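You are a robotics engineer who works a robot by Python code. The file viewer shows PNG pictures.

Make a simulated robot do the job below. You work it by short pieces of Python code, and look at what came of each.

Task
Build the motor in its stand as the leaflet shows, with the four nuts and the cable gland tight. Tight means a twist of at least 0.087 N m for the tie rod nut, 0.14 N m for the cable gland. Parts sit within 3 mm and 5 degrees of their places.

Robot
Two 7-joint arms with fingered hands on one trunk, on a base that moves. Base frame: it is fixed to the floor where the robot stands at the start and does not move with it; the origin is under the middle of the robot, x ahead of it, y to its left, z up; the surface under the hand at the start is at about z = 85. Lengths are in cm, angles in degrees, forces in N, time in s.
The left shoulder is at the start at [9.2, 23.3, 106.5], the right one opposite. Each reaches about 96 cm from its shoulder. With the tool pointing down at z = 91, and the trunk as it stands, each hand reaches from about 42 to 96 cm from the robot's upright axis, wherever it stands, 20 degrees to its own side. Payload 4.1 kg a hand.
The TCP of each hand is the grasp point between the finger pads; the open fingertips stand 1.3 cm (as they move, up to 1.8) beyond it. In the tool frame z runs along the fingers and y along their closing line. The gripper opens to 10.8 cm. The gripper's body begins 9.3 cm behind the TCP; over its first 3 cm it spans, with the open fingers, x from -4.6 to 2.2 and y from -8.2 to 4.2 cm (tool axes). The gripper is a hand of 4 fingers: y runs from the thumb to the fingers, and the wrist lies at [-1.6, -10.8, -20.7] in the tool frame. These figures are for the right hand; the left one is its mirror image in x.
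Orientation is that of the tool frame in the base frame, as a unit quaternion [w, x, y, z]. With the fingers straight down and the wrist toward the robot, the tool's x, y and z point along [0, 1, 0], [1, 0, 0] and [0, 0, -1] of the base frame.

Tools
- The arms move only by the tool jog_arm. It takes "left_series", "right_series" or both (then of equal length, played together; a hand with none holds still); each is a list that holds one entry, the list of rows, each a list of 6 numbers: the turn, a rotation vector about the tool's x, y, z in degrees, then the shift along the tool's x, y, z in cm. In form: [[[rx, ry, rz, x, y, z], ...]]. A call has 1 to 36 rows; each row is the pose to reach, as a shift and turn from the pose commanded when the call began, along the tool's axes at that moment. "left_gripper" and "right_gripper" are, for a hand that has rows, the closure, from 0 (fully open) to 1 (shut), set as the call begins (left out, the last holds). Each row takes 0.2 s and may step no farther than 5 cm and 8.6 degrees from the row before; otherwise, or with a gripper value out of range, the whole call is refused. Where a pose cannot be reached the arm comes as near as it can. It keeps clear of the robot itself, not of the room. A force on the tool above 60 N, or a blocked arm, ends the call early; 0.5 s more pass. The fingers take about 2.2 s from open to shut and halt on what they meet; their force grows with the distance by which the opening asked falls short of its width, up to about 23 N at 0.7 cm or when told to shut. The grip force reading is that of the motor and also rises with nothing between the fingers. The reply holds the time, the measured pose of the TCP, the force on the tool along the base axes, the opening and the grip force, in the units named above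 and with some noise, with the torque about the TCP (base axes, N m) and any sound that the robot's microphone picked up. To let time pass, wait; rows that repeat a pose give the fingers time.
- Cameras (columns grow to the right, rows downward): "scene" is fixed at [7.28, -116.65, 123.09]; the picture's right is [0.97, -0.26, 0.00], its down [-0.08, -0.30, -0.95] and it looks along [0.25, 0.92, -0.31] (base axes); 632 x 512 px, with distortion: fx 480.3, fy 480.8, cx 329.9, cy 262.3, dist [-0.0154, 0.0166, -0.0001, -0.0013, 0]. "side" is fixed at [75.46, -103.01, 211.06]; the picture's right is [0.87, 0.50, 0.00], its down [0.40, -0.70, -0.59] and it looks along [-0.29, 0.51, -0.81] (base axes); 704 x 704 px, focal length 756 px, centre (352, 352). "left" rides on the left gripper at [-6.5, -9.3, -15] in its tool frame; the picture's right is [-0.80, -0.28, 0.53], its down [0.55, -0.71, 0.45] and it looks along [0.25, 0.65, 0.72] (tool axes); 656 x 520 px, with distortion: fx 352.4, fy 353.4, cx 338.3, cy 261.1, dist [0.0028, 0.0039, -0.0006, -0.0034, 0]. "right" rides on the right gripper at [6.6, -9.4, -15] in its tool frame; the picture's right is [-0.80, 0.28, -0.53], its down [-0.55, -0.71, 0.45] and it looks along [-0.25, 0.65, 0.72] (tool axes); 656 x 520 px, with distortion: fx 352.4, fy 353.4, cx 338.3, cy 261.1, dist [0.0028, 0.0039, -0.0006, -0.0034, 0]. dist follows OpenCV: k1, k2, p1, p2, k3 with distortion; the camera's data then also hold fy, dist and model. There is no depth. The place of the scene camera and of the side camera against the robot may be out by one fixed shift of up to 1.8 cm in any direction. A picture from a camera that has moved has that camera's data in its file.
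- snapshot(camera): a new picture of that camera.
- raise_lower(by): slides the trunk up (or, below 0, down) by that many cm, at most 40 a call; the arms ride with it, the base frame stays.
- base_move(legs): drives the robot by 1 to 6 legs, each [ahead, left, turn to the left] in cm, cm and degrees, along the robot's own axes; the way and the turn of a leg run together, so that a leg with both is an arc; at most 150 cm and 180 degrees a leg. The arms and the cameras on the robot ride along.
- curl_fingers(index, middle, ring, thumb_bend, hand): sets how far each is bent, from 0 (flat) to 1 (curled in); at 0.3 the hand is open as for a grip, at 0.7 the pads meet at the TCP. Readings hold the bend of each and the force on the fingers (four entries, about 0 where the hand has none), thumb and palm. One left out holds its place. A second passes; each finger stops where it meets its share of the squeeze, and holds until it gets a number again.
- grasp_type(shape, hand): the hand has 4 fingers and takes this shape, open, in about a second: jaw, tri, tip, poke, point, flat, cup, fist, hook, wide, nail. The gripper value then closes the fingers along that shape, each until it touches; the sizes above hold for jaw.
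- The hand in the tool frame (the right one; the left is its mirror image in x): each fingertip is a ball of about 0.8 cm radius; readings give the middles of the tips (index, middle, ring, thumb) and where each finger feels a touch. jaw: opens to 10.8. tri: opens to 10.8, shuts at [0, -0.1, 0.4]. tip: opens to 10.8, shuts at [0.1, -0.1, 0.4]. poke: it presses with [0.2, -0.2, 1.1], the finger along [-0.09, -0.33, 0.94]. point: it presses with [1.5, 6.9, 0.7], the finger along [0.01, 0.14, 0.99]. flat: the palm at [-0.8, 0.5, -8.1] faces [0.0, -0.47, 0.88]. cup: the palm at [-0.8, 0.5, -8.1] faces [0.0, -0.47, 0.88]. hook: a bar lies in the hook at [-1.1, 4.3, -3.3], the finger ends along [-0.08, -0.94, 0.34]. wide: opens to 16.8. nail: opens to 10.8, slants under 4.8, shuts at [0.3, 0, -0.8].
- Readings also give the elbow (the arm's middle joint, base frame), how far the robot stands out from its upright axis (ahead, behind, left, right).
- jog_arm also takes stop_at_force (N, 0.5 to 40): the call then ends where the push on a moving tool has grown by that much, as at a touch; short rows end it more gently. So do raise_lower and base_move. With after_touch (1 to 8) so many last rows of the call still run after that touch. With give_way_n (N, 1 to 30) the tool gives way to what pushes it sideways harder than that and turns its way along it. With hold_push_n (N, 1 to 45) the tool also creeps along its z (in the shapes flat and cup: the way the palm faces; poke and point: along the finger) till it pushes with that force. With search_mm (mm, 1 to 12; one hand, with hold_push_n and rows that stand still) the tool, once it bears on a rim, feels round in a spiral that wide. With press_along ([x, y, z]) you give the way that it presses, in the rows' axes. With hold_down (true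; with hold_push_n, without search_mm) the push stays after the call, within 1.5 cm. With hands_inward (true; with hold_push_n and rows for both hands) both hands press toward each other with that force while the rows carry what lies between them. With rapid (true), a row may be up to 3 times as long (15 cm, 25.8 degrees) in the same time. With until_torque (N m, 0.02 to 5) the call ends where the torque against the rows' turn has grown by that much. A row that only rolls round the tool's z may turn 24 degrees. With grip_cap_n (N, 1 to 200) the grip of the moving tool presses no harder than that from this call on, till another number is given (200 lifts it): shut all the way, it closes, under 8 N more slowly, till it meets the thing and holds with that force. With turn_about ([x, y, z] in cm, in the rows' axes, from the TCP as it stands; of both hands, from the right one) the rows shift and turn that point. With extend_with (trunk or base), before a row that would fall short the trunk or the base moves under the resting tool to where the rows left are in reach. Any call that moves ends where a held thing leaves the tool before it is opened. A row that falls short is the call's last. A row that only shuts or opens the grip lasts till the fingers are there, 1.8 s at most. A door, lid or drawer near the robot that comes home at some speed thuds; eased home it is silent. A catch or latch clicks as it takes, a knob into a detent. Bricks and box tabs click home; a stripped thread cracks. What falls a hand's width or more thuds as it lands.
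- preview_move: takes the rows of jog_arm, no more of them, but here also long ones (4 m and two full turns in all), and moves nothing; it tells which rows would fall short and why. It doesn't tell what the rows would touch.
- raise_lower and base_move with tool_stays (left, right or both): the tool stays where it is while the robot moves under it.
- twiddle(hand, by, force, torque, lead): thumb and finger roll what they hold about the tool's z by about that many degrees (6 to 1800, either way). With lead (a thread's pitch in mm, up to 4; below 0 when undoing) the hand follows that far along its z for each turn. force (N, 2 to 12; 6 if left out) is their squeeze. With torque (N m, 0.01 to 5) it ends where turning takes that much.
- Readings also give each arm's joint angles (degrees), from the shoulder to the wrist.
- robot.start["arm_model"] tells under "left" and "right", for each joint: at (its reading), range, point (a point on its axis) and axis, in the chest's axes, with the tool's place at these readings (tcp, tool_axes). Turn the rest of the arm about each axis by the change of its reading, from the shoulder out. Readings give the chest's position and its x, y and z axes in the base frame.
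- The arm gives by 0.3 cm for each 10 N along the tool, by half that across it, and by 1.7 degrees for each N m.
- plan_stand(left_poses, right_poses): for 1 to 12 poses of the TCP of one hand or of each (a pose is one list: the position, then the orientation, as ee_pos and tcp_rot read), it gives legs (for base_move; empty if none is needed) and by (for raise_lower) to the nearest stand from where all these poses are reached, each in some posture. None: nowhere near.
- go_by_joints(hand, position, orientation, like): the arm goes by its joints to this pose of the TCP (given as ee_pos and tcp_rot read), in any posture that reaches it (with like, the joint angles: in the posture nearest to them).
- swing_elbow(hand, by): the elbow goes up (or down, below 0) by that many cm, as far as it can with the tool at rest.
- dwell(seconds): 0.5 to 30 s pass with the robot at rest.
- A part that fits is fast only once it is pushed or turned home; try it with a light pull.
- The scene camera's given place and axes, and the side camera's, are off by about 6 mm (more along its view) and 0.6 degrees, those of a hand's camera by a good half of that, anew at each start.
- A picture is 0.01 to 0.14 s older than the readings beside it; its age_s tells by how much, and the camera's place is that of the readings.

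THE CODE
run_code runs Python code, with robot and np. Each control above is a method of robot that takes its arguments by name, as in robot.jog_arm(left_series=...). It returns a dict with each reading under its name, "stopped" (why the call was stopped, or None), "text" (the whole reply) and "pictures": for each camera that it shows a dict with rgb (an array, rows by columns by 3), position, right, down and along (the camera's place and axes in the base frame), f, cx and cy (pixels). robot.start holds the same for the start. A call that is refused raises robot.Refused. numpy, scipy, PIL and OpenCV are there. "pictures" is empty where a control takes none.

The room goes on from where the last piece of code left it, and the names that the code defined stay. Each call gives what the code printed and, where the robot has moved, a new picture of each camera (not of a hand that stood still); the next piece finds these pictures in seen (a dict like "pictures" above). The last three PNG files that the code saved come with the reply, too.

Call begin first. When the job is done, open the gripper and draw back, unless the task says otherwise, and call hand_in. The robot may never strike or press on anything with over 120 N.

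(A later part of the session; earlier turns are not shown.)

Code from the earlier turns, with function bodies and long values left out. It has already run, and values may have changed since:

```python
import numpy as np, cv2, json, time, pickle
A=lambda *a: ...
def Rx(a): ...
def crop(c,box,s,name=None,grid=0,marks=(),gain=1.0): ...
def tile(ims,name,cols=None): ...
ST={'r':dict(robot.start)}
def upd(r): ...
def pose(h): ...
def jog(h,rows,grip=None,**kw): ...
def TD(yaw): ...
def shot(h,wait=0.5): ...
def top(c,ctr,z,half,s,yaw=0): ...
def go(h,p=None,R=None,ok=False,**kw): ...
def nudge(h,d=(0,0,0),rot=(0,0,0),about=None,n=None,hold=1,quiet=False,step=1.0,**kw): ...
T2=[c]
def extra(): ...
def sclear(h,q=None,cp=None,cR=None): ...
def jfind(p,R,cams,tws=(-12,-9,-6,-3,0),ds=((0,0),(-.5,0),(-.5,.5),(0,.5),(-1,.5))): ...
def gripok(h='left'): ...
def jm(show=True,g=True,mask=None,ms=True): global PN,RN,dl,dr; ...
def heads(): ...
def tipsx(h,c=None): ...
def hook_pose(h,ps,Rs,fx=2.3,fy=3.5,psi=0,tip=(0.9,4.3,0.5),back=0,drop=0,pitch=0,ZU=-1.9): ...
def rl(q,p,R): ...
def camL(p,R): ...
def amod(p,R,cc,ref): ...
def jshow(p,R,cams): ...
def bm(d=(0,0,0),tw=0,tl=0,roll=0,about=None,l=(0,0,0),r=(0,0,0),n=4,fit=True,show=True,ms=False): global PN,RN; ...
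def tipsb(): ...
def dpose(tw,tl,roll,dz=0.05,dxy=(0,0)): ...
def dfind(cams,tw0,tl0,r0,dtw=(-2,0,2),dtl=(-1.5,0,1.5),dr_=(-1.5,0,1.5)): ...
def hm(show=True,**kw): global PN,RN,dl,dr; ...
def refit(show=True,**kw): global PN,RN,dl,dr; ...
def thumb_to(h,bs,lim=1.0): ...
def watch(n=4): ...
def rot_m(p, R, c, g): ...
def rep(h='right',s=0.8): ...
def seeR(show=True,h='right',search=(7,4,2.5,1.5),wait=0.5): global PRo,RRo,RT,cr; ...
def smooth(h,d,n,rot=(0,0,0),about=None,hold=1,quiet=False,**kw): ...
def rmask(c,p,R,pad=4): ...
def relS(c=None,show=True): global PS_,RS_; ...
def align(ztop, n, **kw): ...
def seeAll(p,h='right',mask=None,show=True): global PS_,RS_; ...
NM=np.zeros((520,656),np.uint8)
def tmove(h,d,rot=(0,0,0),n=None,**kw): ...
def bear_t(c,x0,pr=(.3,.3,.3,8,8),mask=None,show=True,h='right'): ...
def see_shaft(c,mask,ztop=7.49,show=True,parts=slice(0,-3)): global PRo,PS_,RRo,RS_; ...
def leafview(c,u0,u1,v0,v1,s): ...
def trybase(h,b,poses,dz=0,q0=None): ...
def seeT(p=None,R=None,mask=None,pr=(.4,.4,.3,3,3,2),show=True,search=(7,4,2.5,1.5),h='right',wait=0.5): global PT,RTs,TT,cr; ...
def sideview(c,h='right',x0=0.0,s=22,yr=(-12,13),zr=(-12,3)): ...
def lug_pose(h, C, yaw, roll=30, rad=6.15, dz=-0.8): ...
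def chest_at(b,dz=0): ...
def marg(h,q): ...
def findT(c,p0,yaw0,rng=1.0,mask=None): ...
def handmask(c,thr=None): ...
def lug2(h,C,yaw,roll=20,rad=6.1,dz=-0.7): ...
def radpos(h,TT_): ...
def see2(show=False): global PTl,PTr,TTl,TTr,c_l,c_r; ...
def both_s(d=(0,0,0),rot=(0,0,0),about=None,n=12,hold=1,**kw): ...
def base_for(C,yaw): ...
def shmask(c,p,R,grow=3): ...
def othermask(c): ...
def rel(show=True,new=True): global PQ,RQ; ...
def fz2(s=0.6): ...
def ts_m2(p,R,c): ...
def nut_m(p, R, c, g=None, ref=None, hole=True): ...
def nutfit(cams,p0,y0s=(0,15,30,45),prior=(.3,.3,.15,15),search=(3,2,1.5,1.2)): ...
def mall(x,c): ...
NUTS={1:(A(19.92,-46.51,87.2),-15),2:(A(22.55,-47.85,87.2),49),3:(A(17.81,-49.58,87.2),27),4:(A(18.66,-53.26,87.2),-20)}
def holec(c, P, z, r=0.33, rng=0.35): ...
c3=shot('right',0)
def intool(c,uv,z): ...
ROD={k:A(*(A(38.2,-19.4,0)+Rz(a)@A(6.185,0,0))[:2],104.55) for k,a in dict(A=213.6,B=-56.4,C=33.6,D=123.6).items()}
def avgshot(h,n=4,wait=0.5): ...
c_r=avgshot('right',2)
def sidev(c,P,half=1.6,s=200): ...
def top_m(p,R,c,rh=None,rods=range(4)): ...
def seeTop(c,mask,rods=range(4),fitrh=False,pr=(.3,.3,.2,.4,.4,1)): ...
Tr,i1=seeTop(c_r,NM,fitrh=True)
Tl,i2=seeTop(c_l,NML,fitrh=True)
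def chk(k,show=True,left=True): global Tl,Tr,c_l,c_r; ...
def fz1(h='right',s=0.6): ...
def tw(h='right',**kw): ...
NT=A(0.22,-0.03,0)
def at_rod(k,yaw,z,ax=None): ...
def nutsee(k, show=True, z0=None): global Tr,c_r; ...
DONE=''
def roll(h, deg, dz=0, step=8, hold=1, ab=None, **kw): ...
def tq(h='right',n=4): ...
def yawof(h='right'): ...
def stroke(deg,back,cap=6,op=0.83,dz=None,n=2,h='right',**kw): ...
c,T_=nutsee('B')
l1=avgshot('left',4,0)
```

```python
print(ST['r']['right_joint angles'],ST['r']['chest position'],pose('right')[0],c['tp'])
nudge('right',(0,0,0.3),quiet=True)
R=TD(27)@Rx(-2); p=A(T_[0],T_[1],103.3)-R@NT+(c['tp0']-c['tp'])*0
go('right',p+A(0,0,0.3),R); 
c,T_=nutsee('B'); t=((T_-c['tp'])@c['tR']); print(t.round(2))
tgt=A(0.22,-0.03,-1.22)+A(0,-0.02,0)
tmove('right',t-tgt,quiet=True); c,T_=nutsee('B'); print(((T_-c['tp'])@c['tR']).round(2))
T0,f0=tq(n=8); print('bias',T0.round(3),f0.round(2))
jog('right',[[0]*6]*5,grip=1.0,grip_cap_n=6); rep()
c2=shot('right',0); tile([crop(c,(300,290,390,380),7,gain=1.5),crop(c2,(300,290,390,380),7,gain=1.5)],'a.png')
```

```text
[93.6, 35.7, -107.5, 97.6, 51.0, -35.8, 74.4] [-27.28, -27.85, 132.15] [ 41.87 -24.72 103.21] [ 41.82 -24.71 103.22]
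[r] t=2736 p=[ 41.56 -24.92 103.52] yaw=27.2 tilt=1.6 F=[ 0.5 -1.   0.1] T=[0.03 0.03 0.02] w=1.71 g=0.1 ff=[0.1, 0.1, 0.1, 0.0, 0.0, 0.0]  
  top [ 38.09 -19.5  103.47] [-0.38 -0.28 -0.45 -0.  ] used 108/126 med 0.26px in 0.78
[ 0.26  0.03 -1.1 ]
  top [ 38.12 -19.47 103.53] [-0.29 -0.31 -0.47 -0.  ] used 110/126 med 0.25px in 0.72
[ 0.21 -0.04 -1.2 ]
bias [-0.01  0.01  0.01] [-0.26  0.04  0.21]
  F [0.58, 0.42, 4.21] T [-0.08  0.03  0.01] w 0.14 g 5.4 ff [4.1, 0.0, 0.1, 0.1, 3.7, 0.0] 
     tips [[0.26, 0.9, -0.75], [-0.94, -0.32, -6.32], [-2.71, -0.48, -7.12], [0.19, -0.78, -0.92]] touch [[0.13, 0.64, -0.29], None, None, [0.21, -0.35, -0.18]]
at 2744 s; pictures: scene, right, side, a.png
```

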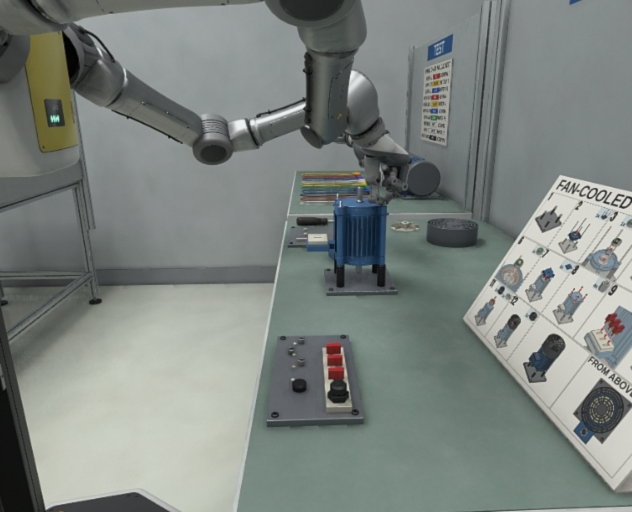

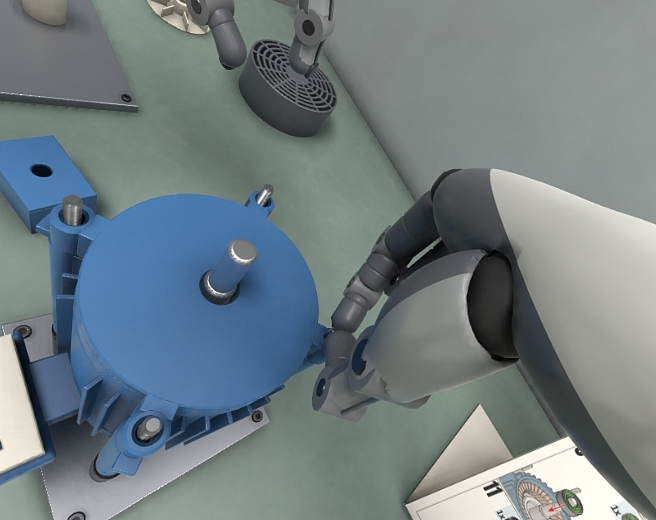

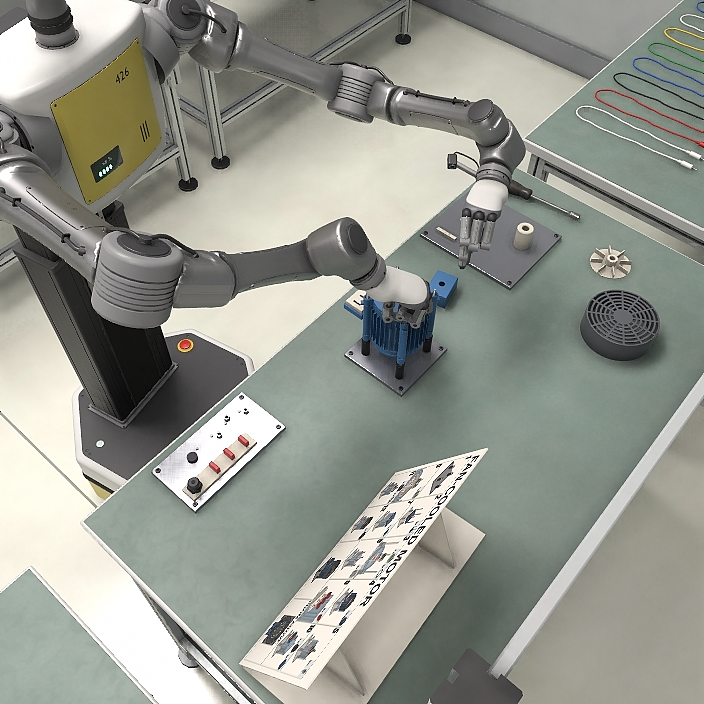

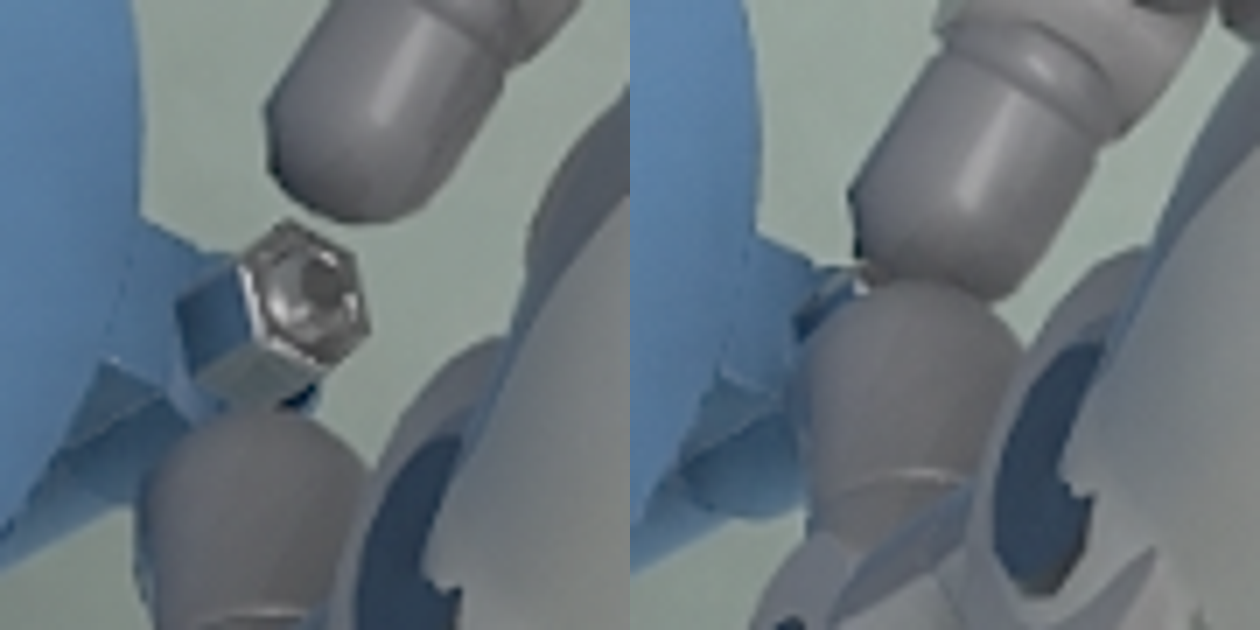

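```python
print(pose('right')[0],c2['tp'],c['tp'])
T2,_=seeTop(c2,NM,rods=[0,1,2]); print(((T2['B']-c2['tp'])@c2['tR']).round(2))
jog('right',[[0]*6]*4,grip=0.82); rep(); print(pose('right')[0])
c,T_=nutsee('B'); print(((T_-c['tp'])@c['tR']).round(2))
```

```text
[ 41.72 -24.63 103.76] [ 41.72 -24.74 103.7 ] [ 41.65 -24.79 103.52]
Traceback (most recent call last):
  File "code442", line 2, in <module>
    T2,_=seeTop(c2,NM,rods=[0,1,2]); print(((T2['B']-c2['tp'])@c2['tR']).round(2))
         ~~~~~~^^^^^^^^^^^^^^^^^^^^
  File "code431", line 23, in seeTop
    x,inf=edgefit(m,np.zeros(7),[c],search=(6,3.5,2,1.5),prior=list(pr)+[0.3 if fitrh else 1e-3])
          ~~~~~~~^^^^^^^^^^^^^^^^^^^^^^^^^^^^^^^^^^^^^^^^^^^^^^^^^^^^^^^^^^^^^^^^^^^^^^^^^^^^^^^^
  File "code431", line 22, in <lambda>
    m=lambda x,cc:top_m(PTS+x[:3],Rv(x[3:6])@Rz(33.6),cc,RH+x[6],rods)
                  ~~~~~^^^^^^^^^^^^^^^^^^^^^^^^^^^^^^^^^^^^^^^^^^^^^^^
  File "code431", line 15, in top_m
    L=p+R@Rz(90*k)@A(6.185,0,0); v=Rz(-33.6)@(c['vpos']-ROD['CDAB'[k]]); a=np.degrees(np.arctan2(v[1],v[0]))
                                              ~^^^^^^^^
KeyError: 'vpos'
at 2744 s; pictures: none, as the robot has not moved
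```

```python
c2['vpos']=c2['position'].copy()
T2,_=seeTop(c2,NM,rods=[0,1,2]); print(((T2['B']-c2['tp'])@c2['tR']).round(2))
jog('right',[[0]*6]*4,grip=0.82); rep(); print(pose('right')[0])
c,T_=nutsee('B'); print(((T_-c['tp'])@c['tR']).round(2))
l1=avgshot('left',4,0); tile([sidev(l1,Tl['B']-A(0,0,.5),2.0)],'a.png')
```

```text
top [ 38.21 -19.43 103.46] [-0.29 -0.28 -0.32  0.  ] used 113/126 med 0.22px in 0.77
[ 0.18 -0.02 -0.95]
  F [0.15, -0.11, 0.01] T [ 0.01 -0.01  0.  ] w 2.08 g 0.0 ff [0.0, 0.0, 0.0, 0.1, 0.0, 0.1] 
     tips [[0.17, 1.8, -0.69], [-0.91, -0.4, -5.14], [-2.71, -0.78, -5.91], [0.06, -1.68, -0.91]] touch None
[ 41.77 -24.66 103.41]
  top [ 38.18 -19.41 103.42] [-0.23 -0.31 -0.36 -0.  ] used 117/126 med 0.23px in 0.72
[ 0.21 -0.01 -1.16]
at 2747 s; pictures: scene, right, side, a.png
```

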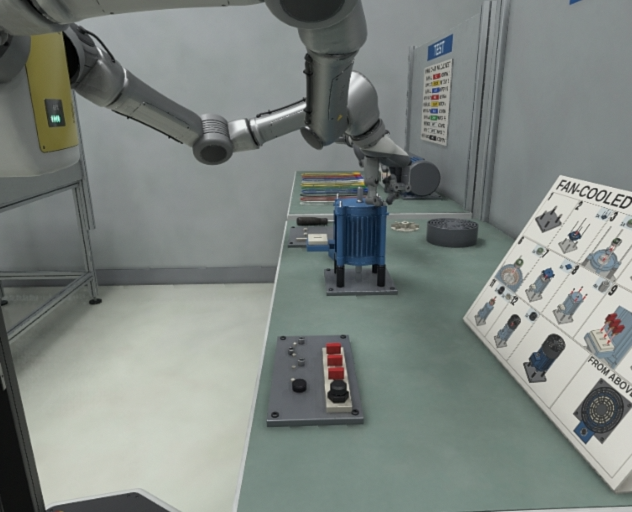

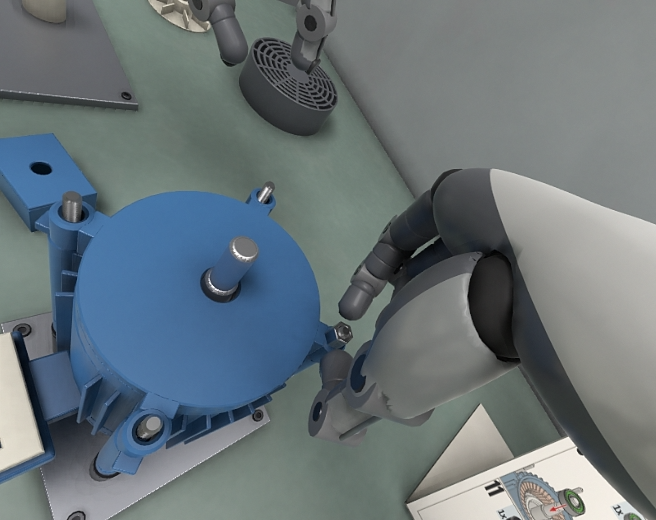

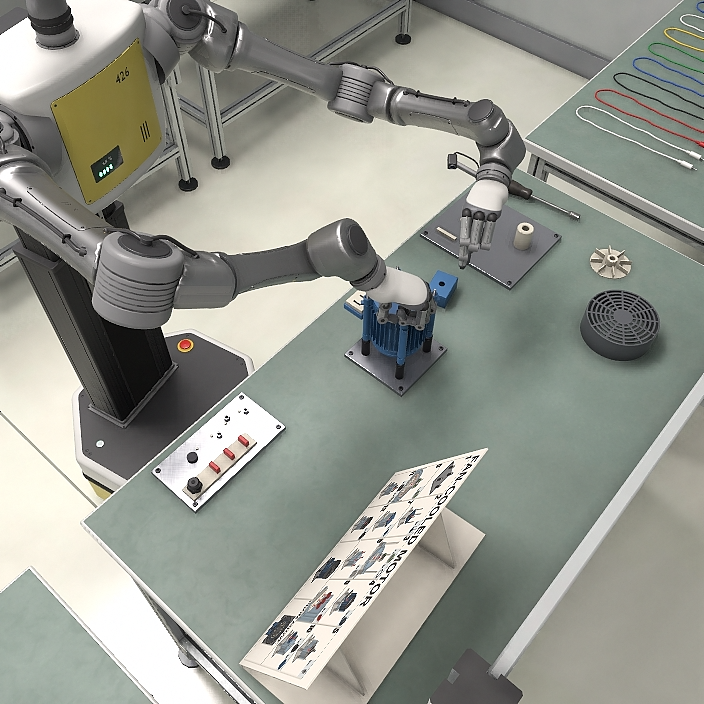

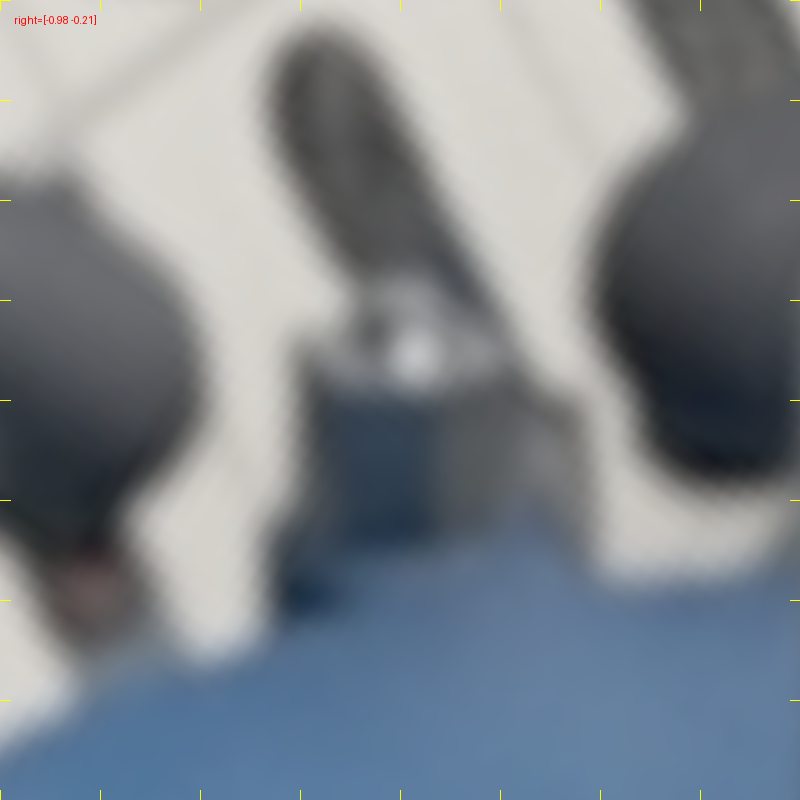

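```python
DONE='B'
nudge('right',(0,0,5),quiet=True)
nudge('left',(3,10,3),step=2)
def to_tray(n):
    P,y=NUTS[n]; R=TD(y); p0=pose('right')[0]
    go('right',A(p0[0],p0[1],max(p0[2],109.5)),quiet=True); go('right',A(30,-40,108),TD(y if abs(y)<30 else 30),quiet=True)
    jog('right',[[0]*6]*2,grip=0.8,grip_cap_n=5)
    go('right',A(P[0],P[1],94),R,quiet=True); go('right',A(P[0],P[1],89.2)+R@A(-0.6,0,0),R,step=1.5)
    c=shot('right'); Pn=holec(c,P+A(0.08,-0.03,0),87.0); print('nut',Pn.round(2),ST['r']['right_joint angles'])
    top(c,Pn,87.0,1.8,200,yaw=y).save('a.png'); return Pn,R
Pn,R=to_tray(1)
```

```text
[l] t=2751 p=[ 48.82   0.26 111.01] yaw=-77.1 tilt=37.2 F=[-0.3  0.  -0.3] T=[-0.03  0.01  0.  ] w=3.28 g=0.0 ff=[0.0, 0.1, 0.0, 0.0, 0.0, 0.0]  
[r] t=2758 p=[ 19.77 -47.18  89.07] yaw=-15.1 tilt=0.3 F=[-0.6  0.4 -0.3] T=[ 0.04 -0.03  0.01] w=2.24 g=0.0 ff=[0.1, 0.0, 0.0, 0.0, 0.0, 0.0]  
nut [ 20.04 -46.53  87.  ] [68.4, 52.5, -121.2, 131.0, 9.6, -81.5, 137.2]
at 2759 s; pictures: scene, right, left, side, a.png
```

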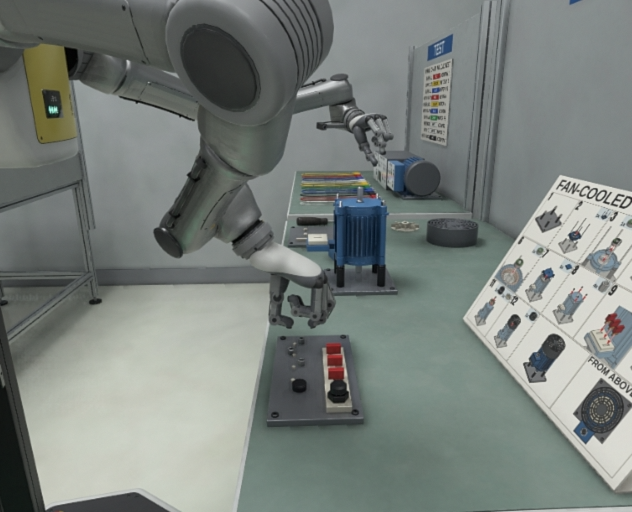

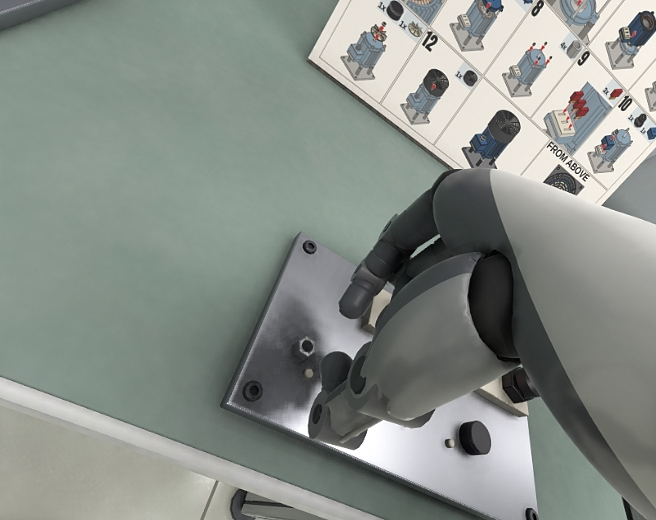

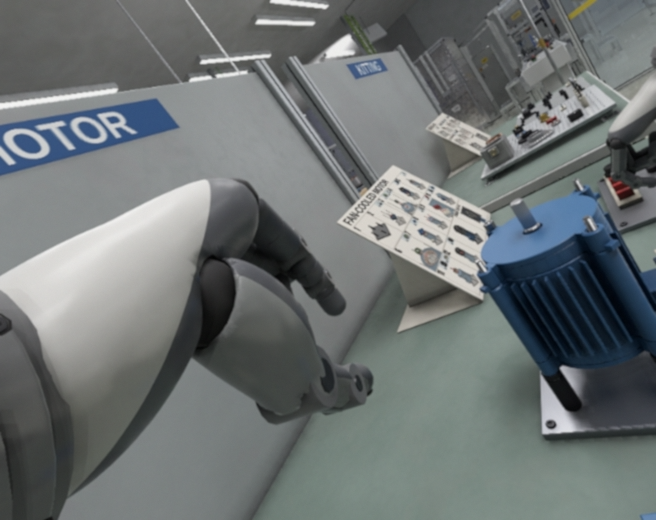

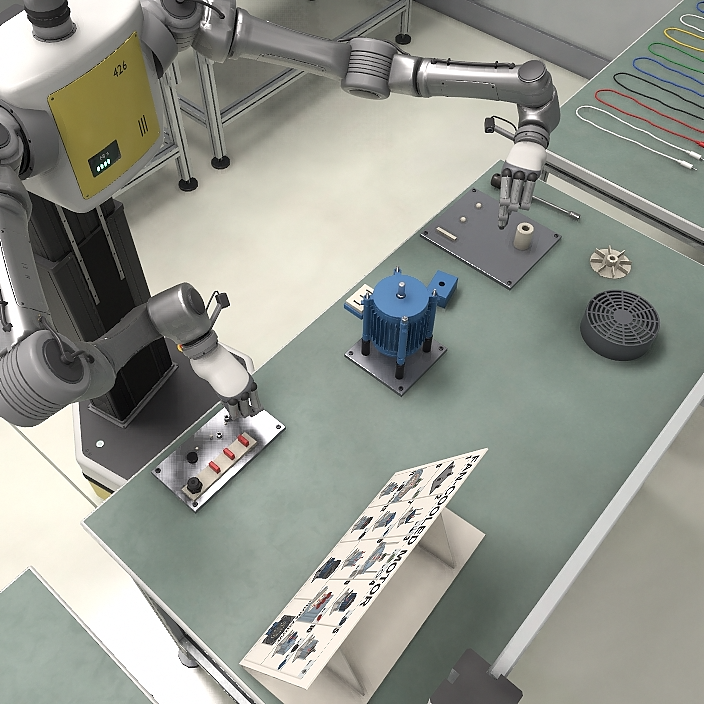

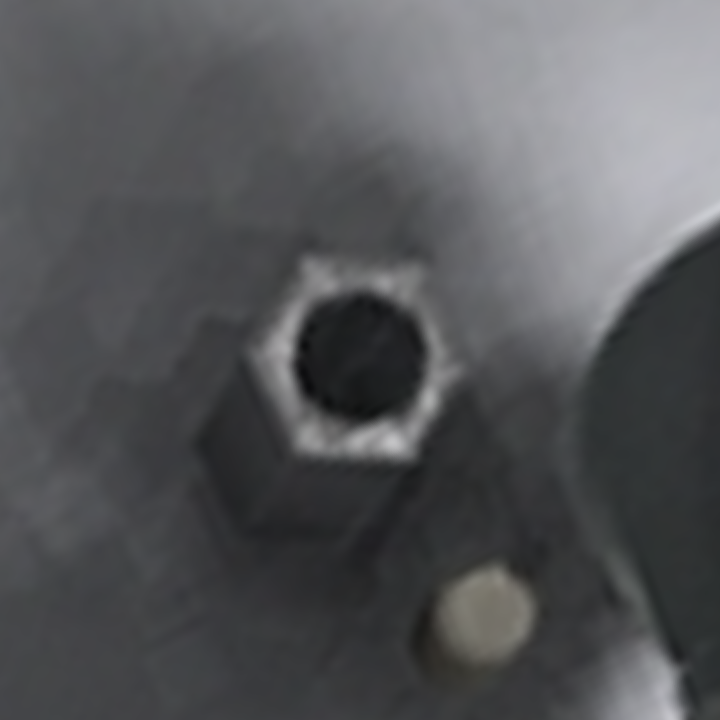

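```python
def pick_nut(Pn,R):
    global NIN
    pk=Pn-R@A(0.22,0,0); pk[2]=86.6
    go('right',pk+A(0,0,1.0),R,quiet=True); go('right',pk,R,step=0.4,quiet=True)
    c=shot('right'); P2=holec(c,Pn,87.0); t=(P2-c['tp'])@c['tR']; print('in tool',t.round(2))
    if np.hypot(t[0]-0.22,t[1])>0.08: tmove('right',(t[0]-0.22,t[1],0),quiet=True)
    jog('right',[[0]*6]*12,hold_push_n=3); f=fz1(); assert f[2]>1.5
    jog('right',[[0]*6]*8,grip=1.0,hold_push_n=4,grip_cap_n=5); rep()
    jog('right',[[0,0,0,0,0,-0.8],[0,0,0,0,0,-1.6],[0,0,0,0,0,-2.4],[0,0,0,0,0,-2.4]]); rep('right',1.5)
    c2=avgshot('right',2,0); tile([crop(c,(300,295,380,375),7,gain=1.6),crop(c3,(300,295,380,375),7,gain=1.6),crop(c2,(300,295,380,375),7,gain=1.6)],'b.png')
upd(robot.swing_elbow(hand='right',by=-8)); print(ST['r']['right_joint angles'],ST['r']['right_elbow'])
pick_nut(Pn,R)
```

```text
[49.5, 54.7, -98.8, 130.5, 7.4, -86.7, 119.4] [5.19, -77.82, 120.12]
in tool [ 0.31 -0.05 -0.23]
   p [ 19.97 -46.63  86.09] F [ 0.49 -0.13  5.34] ff [5.9, 0.0] w 2.09 tips [0.23, 1.87, -0.71] [-0.08, -1.89, -0.88] 
  F [0.07, 0.06, 4.23] T [ 0.01 -0.02  0.01] w 0.84 g 5.3 ff [7.0, 0.1, 0.0, 0.0, 5.4, 0.0] 
     tips [[0.32, 0.52, -0.84], [-1.02, -0.27, -6.1], [-2.69, -0.66, -6.87], [0.09, -1.74, -0.9]] touch [[0.52, 0.12, -0.44], None, None, [0.21, -1.1, -0.71]]
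  F [-0.2, -0.02, -0.1] T [0.01 0.   0.  ] w 0.81 g 4.9 ff [3.4, 0.1, 0.0, 0.0, 3.3, 0.1] 
     tips [[0.29, 0.62, -0.8], [-1.02, -0.27, -6.1], [-2.69, -0.66, -6.87], [0.09, -1.74, -0.9]] touch [[0.25, -0.06, -0.88], None, None, [0.12, -1.11, -0.83]]
at 2771 s; pictures: scene, right, side, b.png
```

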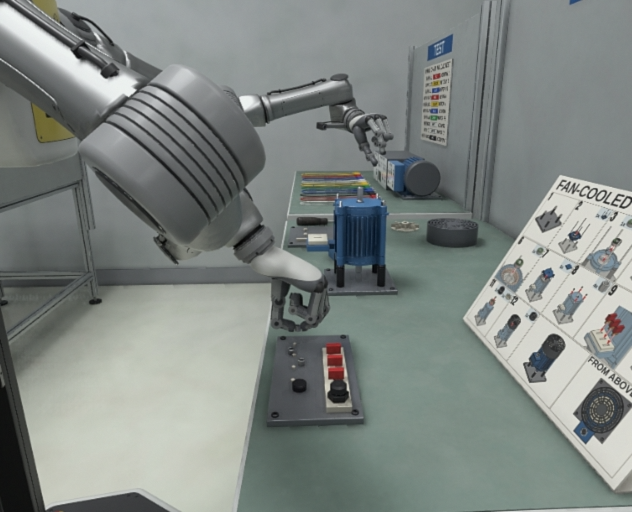

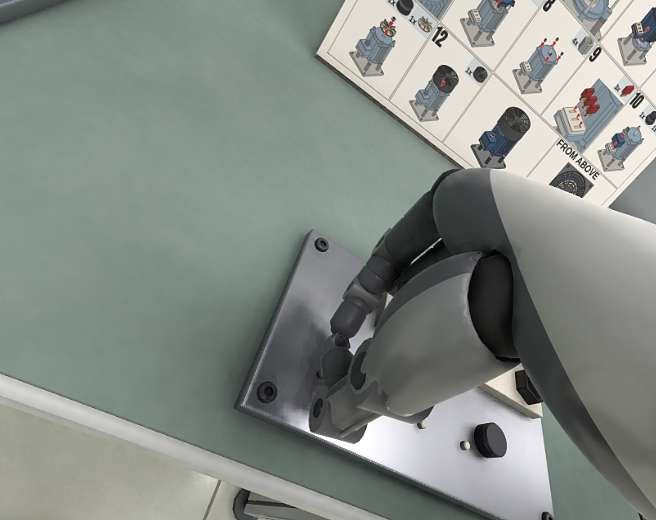

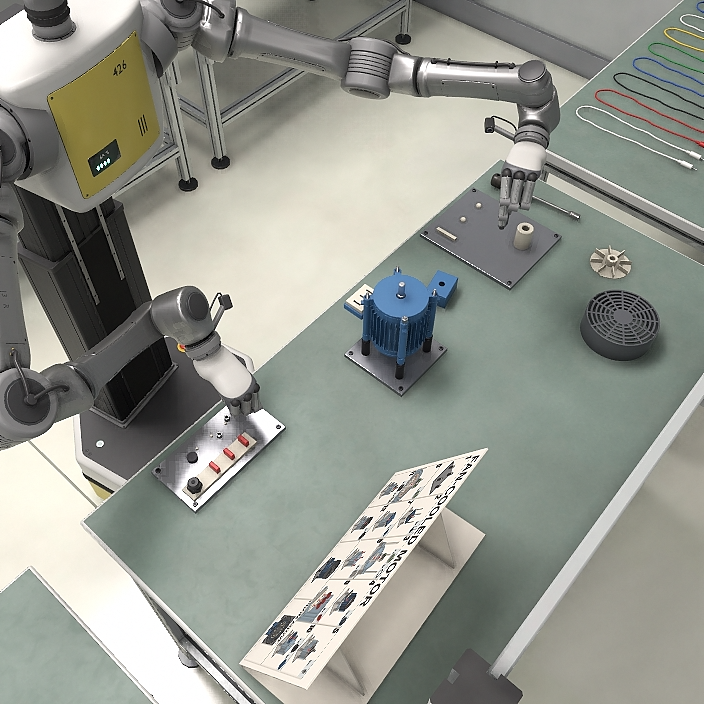

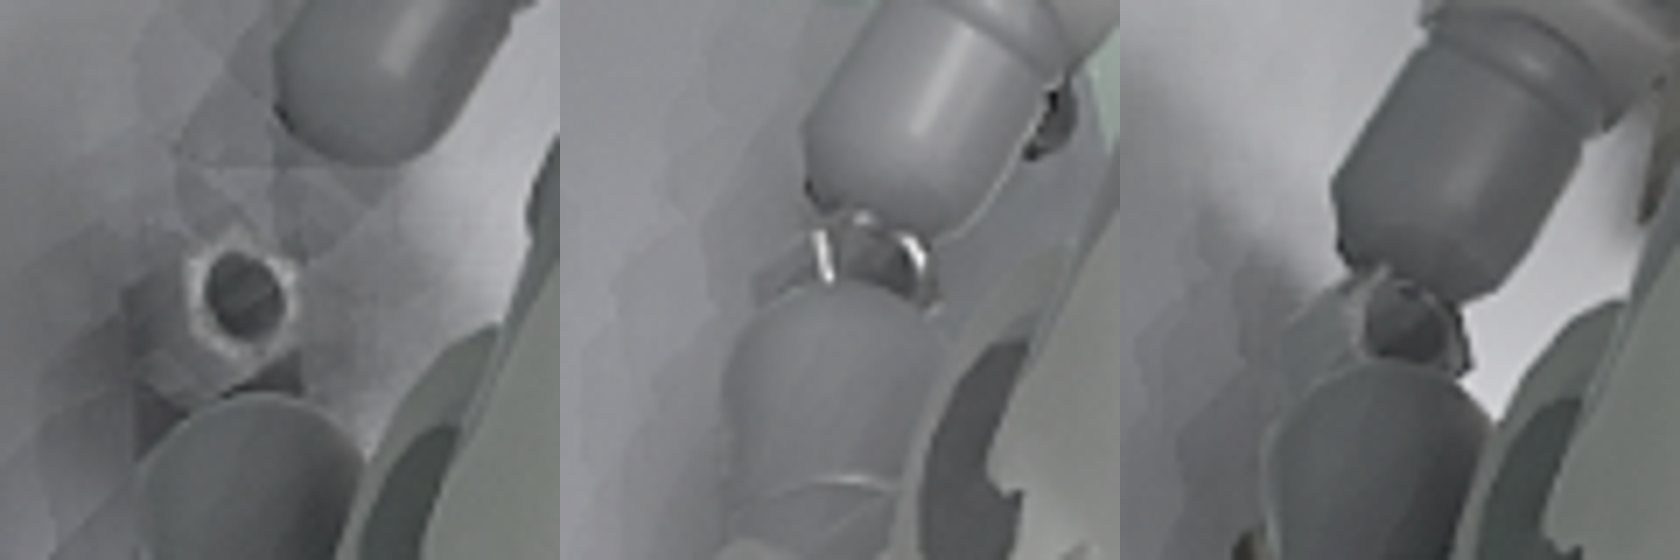

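```python
cx=avgshot('right',2,0); print(intool(cx,(340.4,341.1),-0.97))
def to_rod(k,yaw,nin):
    R=TD(yaw); p=ROD[k]-R@A(nin[0],nin[1],-0.05); p0=pose('right')[0]
    go('right',A(p0[0]+2,p0[1]+1,100),TD(0.5*(yaw+yawof())),step=2,quiet=True); go('right',A(30,-34,110),R,step=2,quiet=True)
    go('right',A(p[0],p[1],110),R,step=2,quiet=True); go('right',p+A(0,0,2.0),R,step=1.5,quiet=True); go('right',p+A(0,0,0.9),R,step=0.5); rep()
    print(sclear('right'),ST['r']['right_joint angles'])
def look_nut(k):
    c,T_=nutsee2(k); t=(T_-c['tp'])@c['tR']; tips=A(ST['r']['right_fingertips']); print('rod in tool',t.round(2),'pinch mid',((tips[0]+tips[3])/2).round(2))
    tile([sidev(c,T_+A(0,0,0.7),1.8),crop(c,(300,295,380,375),9,gain=1.6,grid=10)],'a.png'); return c,t
def nutsee2(k):
    global c_r,Tr
    c_r=avgshot('right',2); Tr,i1=seeTop(c_r,NM,rods=[j for j in range(4) if 'CDAB'[j] not in DONE]); i1.save('b.png')
    return c_r,Tr[k]
to_rod('D',33.6,(0.2,-0.55)); c,t=look_nut('D')
```

```text
[ 0.26 -0.51 -0.97]
[r] t=2781 p=[ 35.3  -14.16 105.41] yaw=33.4 tilt=0.2 F=[-0.2 -1.   0.1] T=[ 0.01 -0.01 -0.02] w=0.76 g=4.7 ff=[3.6, 0.0, 0.1, 0.0, 3.6, 0.1]  
  F [0.01, 0.07, 0.04] T [ 0.01  0.01 -0.06] w 0.76 g 4.9 ff [3.6, 0.1, 0.0, 0.1, 3.6, 0.1] 
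     tips [[0.45, 0.61, -0.79], [-1.02, -0.27, -6.1], [-2.61, -0.54, -6.96], [0.11, -1.68, -0.94]] touch [[0.25, 0.01, -0.83], None, None, [0.18, -1.0, -0.89]]
{'rotor': 50.5, 'rods': 13.1, 'leaf': 40.9, 'lid': 32.4, 'bench': 32.5} [87.0, 25.3, -92.9, 100.3, 46.6, -55.7, 77.5]
  top [ 38.09 -19.37 103.33] [-0.03 -0.03  0.14 -0.  ] used 28/126 med 0.19px in 0.64
rod in tool [ 0.31 -0.53  0.96] pinch mid [ 0.28 -0.53 -0.86]
at 2783 s; pictures: scene, right, side, b.png, a.png
```

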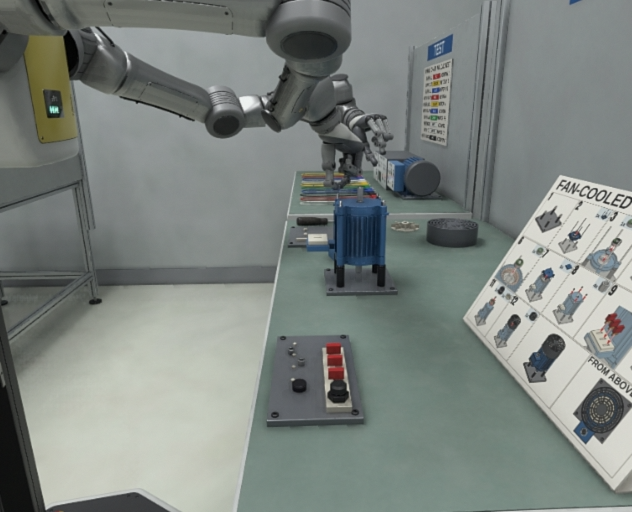

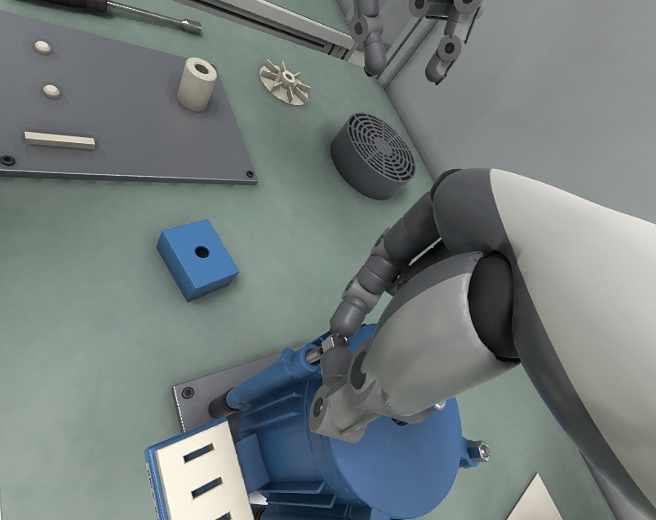

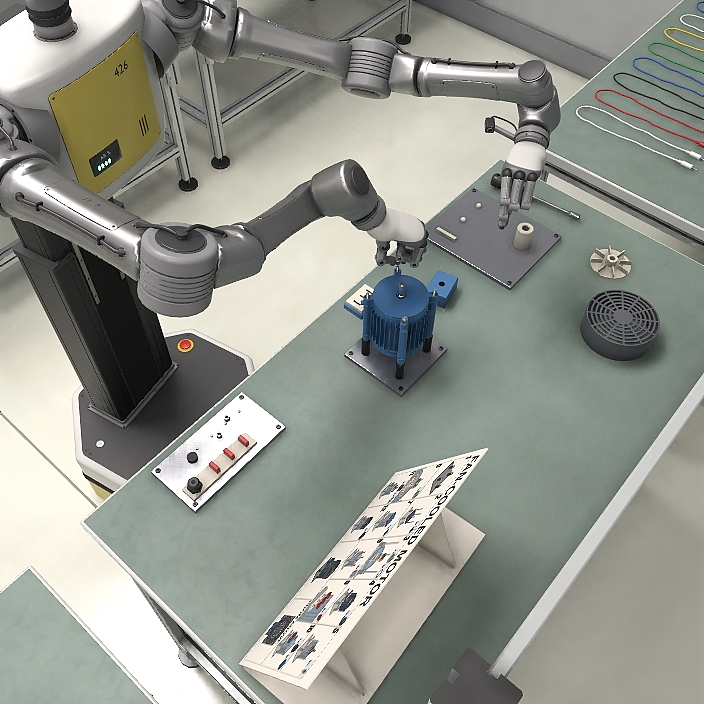

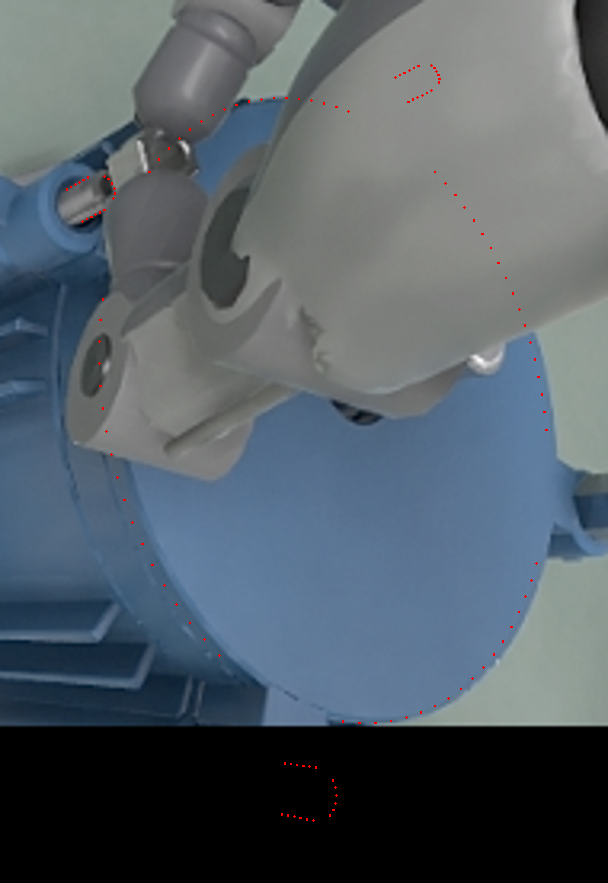

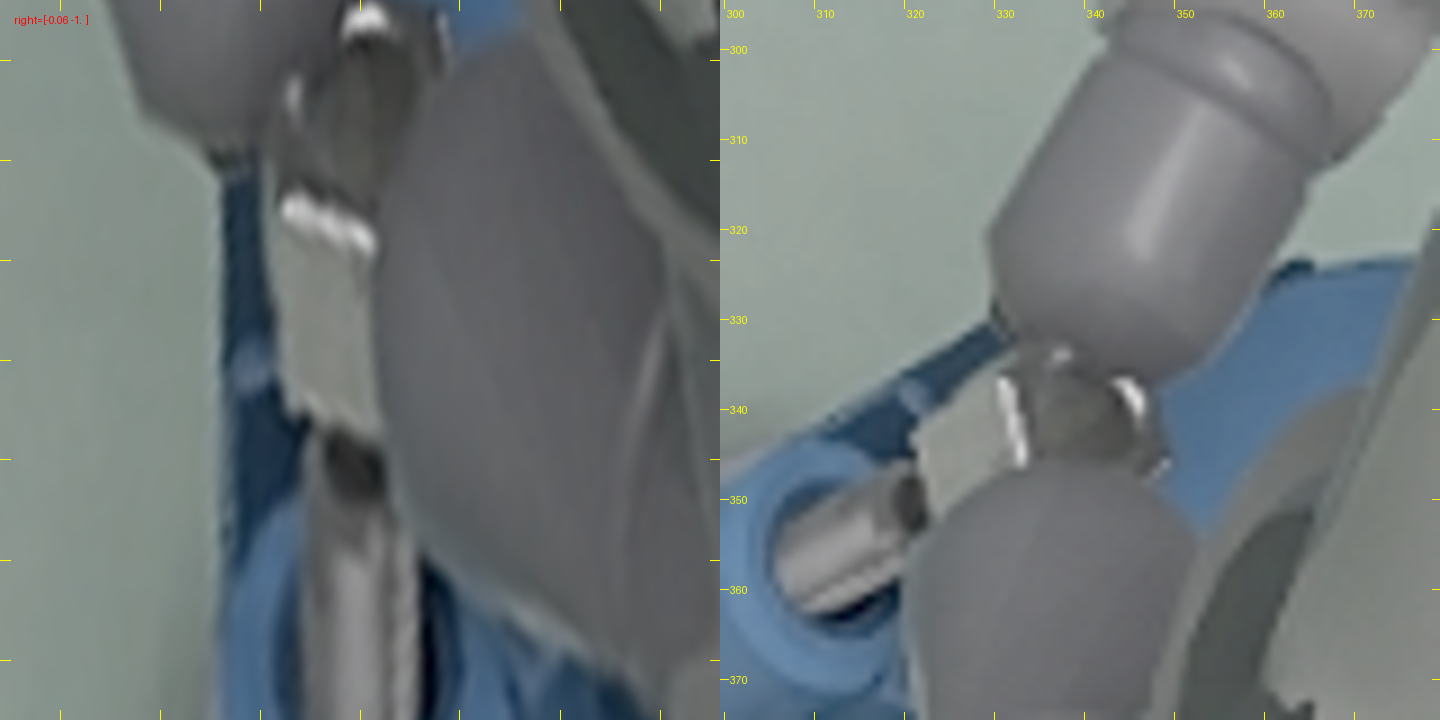

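```python
rt=intool(c,(320.8,350.6),c['tp'][2]-104.52); nt=intool(c,(339.5,341.5),-0.97); print(rt.round(2),nt.round(2))
d=rt-nt-A(0,-0.04,0); tmove('right',(d[0],d[1],0.55),n=3)
def lower_on(h='right',step=0.13,n=12,lim=1.3):
    for i in range(n):
        nudge(h,(0,0,-step),n=2,quiet=True); f=fz1(h)
        if f[2]>lim or np.hypot(*f[:2])>3: break
lower_on()
c=avgshot('right',2); tile([sidev(c,ROD['D']+A(0,0,0),1.8),crop(c,(300,295,380,375),9,gain=1.6,grid=10)],'a.png')
```

```text
[ 0.28 -0.45  0.91] [ 0.3  -0.56 -0.97]
[r] t=2784 p=[ 35.35 -14.15 104.91] yaw=33.4 tilt=0.1 F=[-0.4 -0.3  0.4] T=[ 0.03  0.01 -0.03] w=0.76 g=4.5 ff=[3.6, 0.1, 0.1, 0.0, 3.6, 0.0]  
   p [ 35.36 -14.11 104.63] F [0.18 0.36 0.06] ff [3.6, 3.6] w 0.76 tips [0.45, 0.61, -0.79] [0.11, -1.68, -0.94] 
   p [ 35.48 -14.12 104.68] F [ 0.41 -0.18 -0.07] ff [3.7, 3.6] w 0.76 tips [0.45, 0.61, -0.79] [0.11, -1.68, -0.94] 
   p [ 35.41 -14.12 104.41] F [ 0.22  0.11 -0.05] ff [3.6, 3.6] w 0.76 tips [0.45, 0.61, -0.79] [0.11, -1.68, -0.94] 
   p [ 35.36 -14.   104.4 ] F [-0.21  0.07  0.21] ff [3.6, 3.6] w 0.76 tips [0.45, 0.61, -0.79] [0.11, -1.68, -0.94] 
   p [ 35.39 -14.1  104.15] F [ 0.21 -0.11  0.  ] ff [3.6, 3.6] w 0.76 tips [0.45, 0.61, -0.79] [0.11, -1.68, -0.94] 
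   p [ 35.31 -14.1  104.09] F [-0.01 -0.06  0.07] ff [3.6, 3.6] w 0.76 tips [0.45, 0.61, -0.79] [0.11, -1.68, -0.94] 
   p [ 35.32 -14.04 104.01] F [-0.48 -0.64  0.14] ff [3.5, 3.9] w 0.76 tips [0.45, 0.61, -0.79] [0.11, -1.68, -0.94] 
   p [ 35.43 -14.05 103.8 ] F [-0.81 -1.09 -0.64] ff [2.9, 4.4] w 0.76 tips [0.47, 0.54, -0.82] [0.13, -1.67, -0.92] 
   p [ 35.36 -14.04 103.7 ] F [0.55 0.77 1.06] ff [4.3, 3.8] w 0.79 tips [0.47, 0.54, -0.82] [0.13, -1.67, -0.92] 
   p [ 35.42 -14.07 103.7 ] F [-0.54 -0.62  2.69] ff [4.1, 4.9] w 0.83 tips [0.47, 0.54, -0.82] [0.13, -1.67, -0.92]
at 2798 s; pictures: scene, right, side, a.png
```

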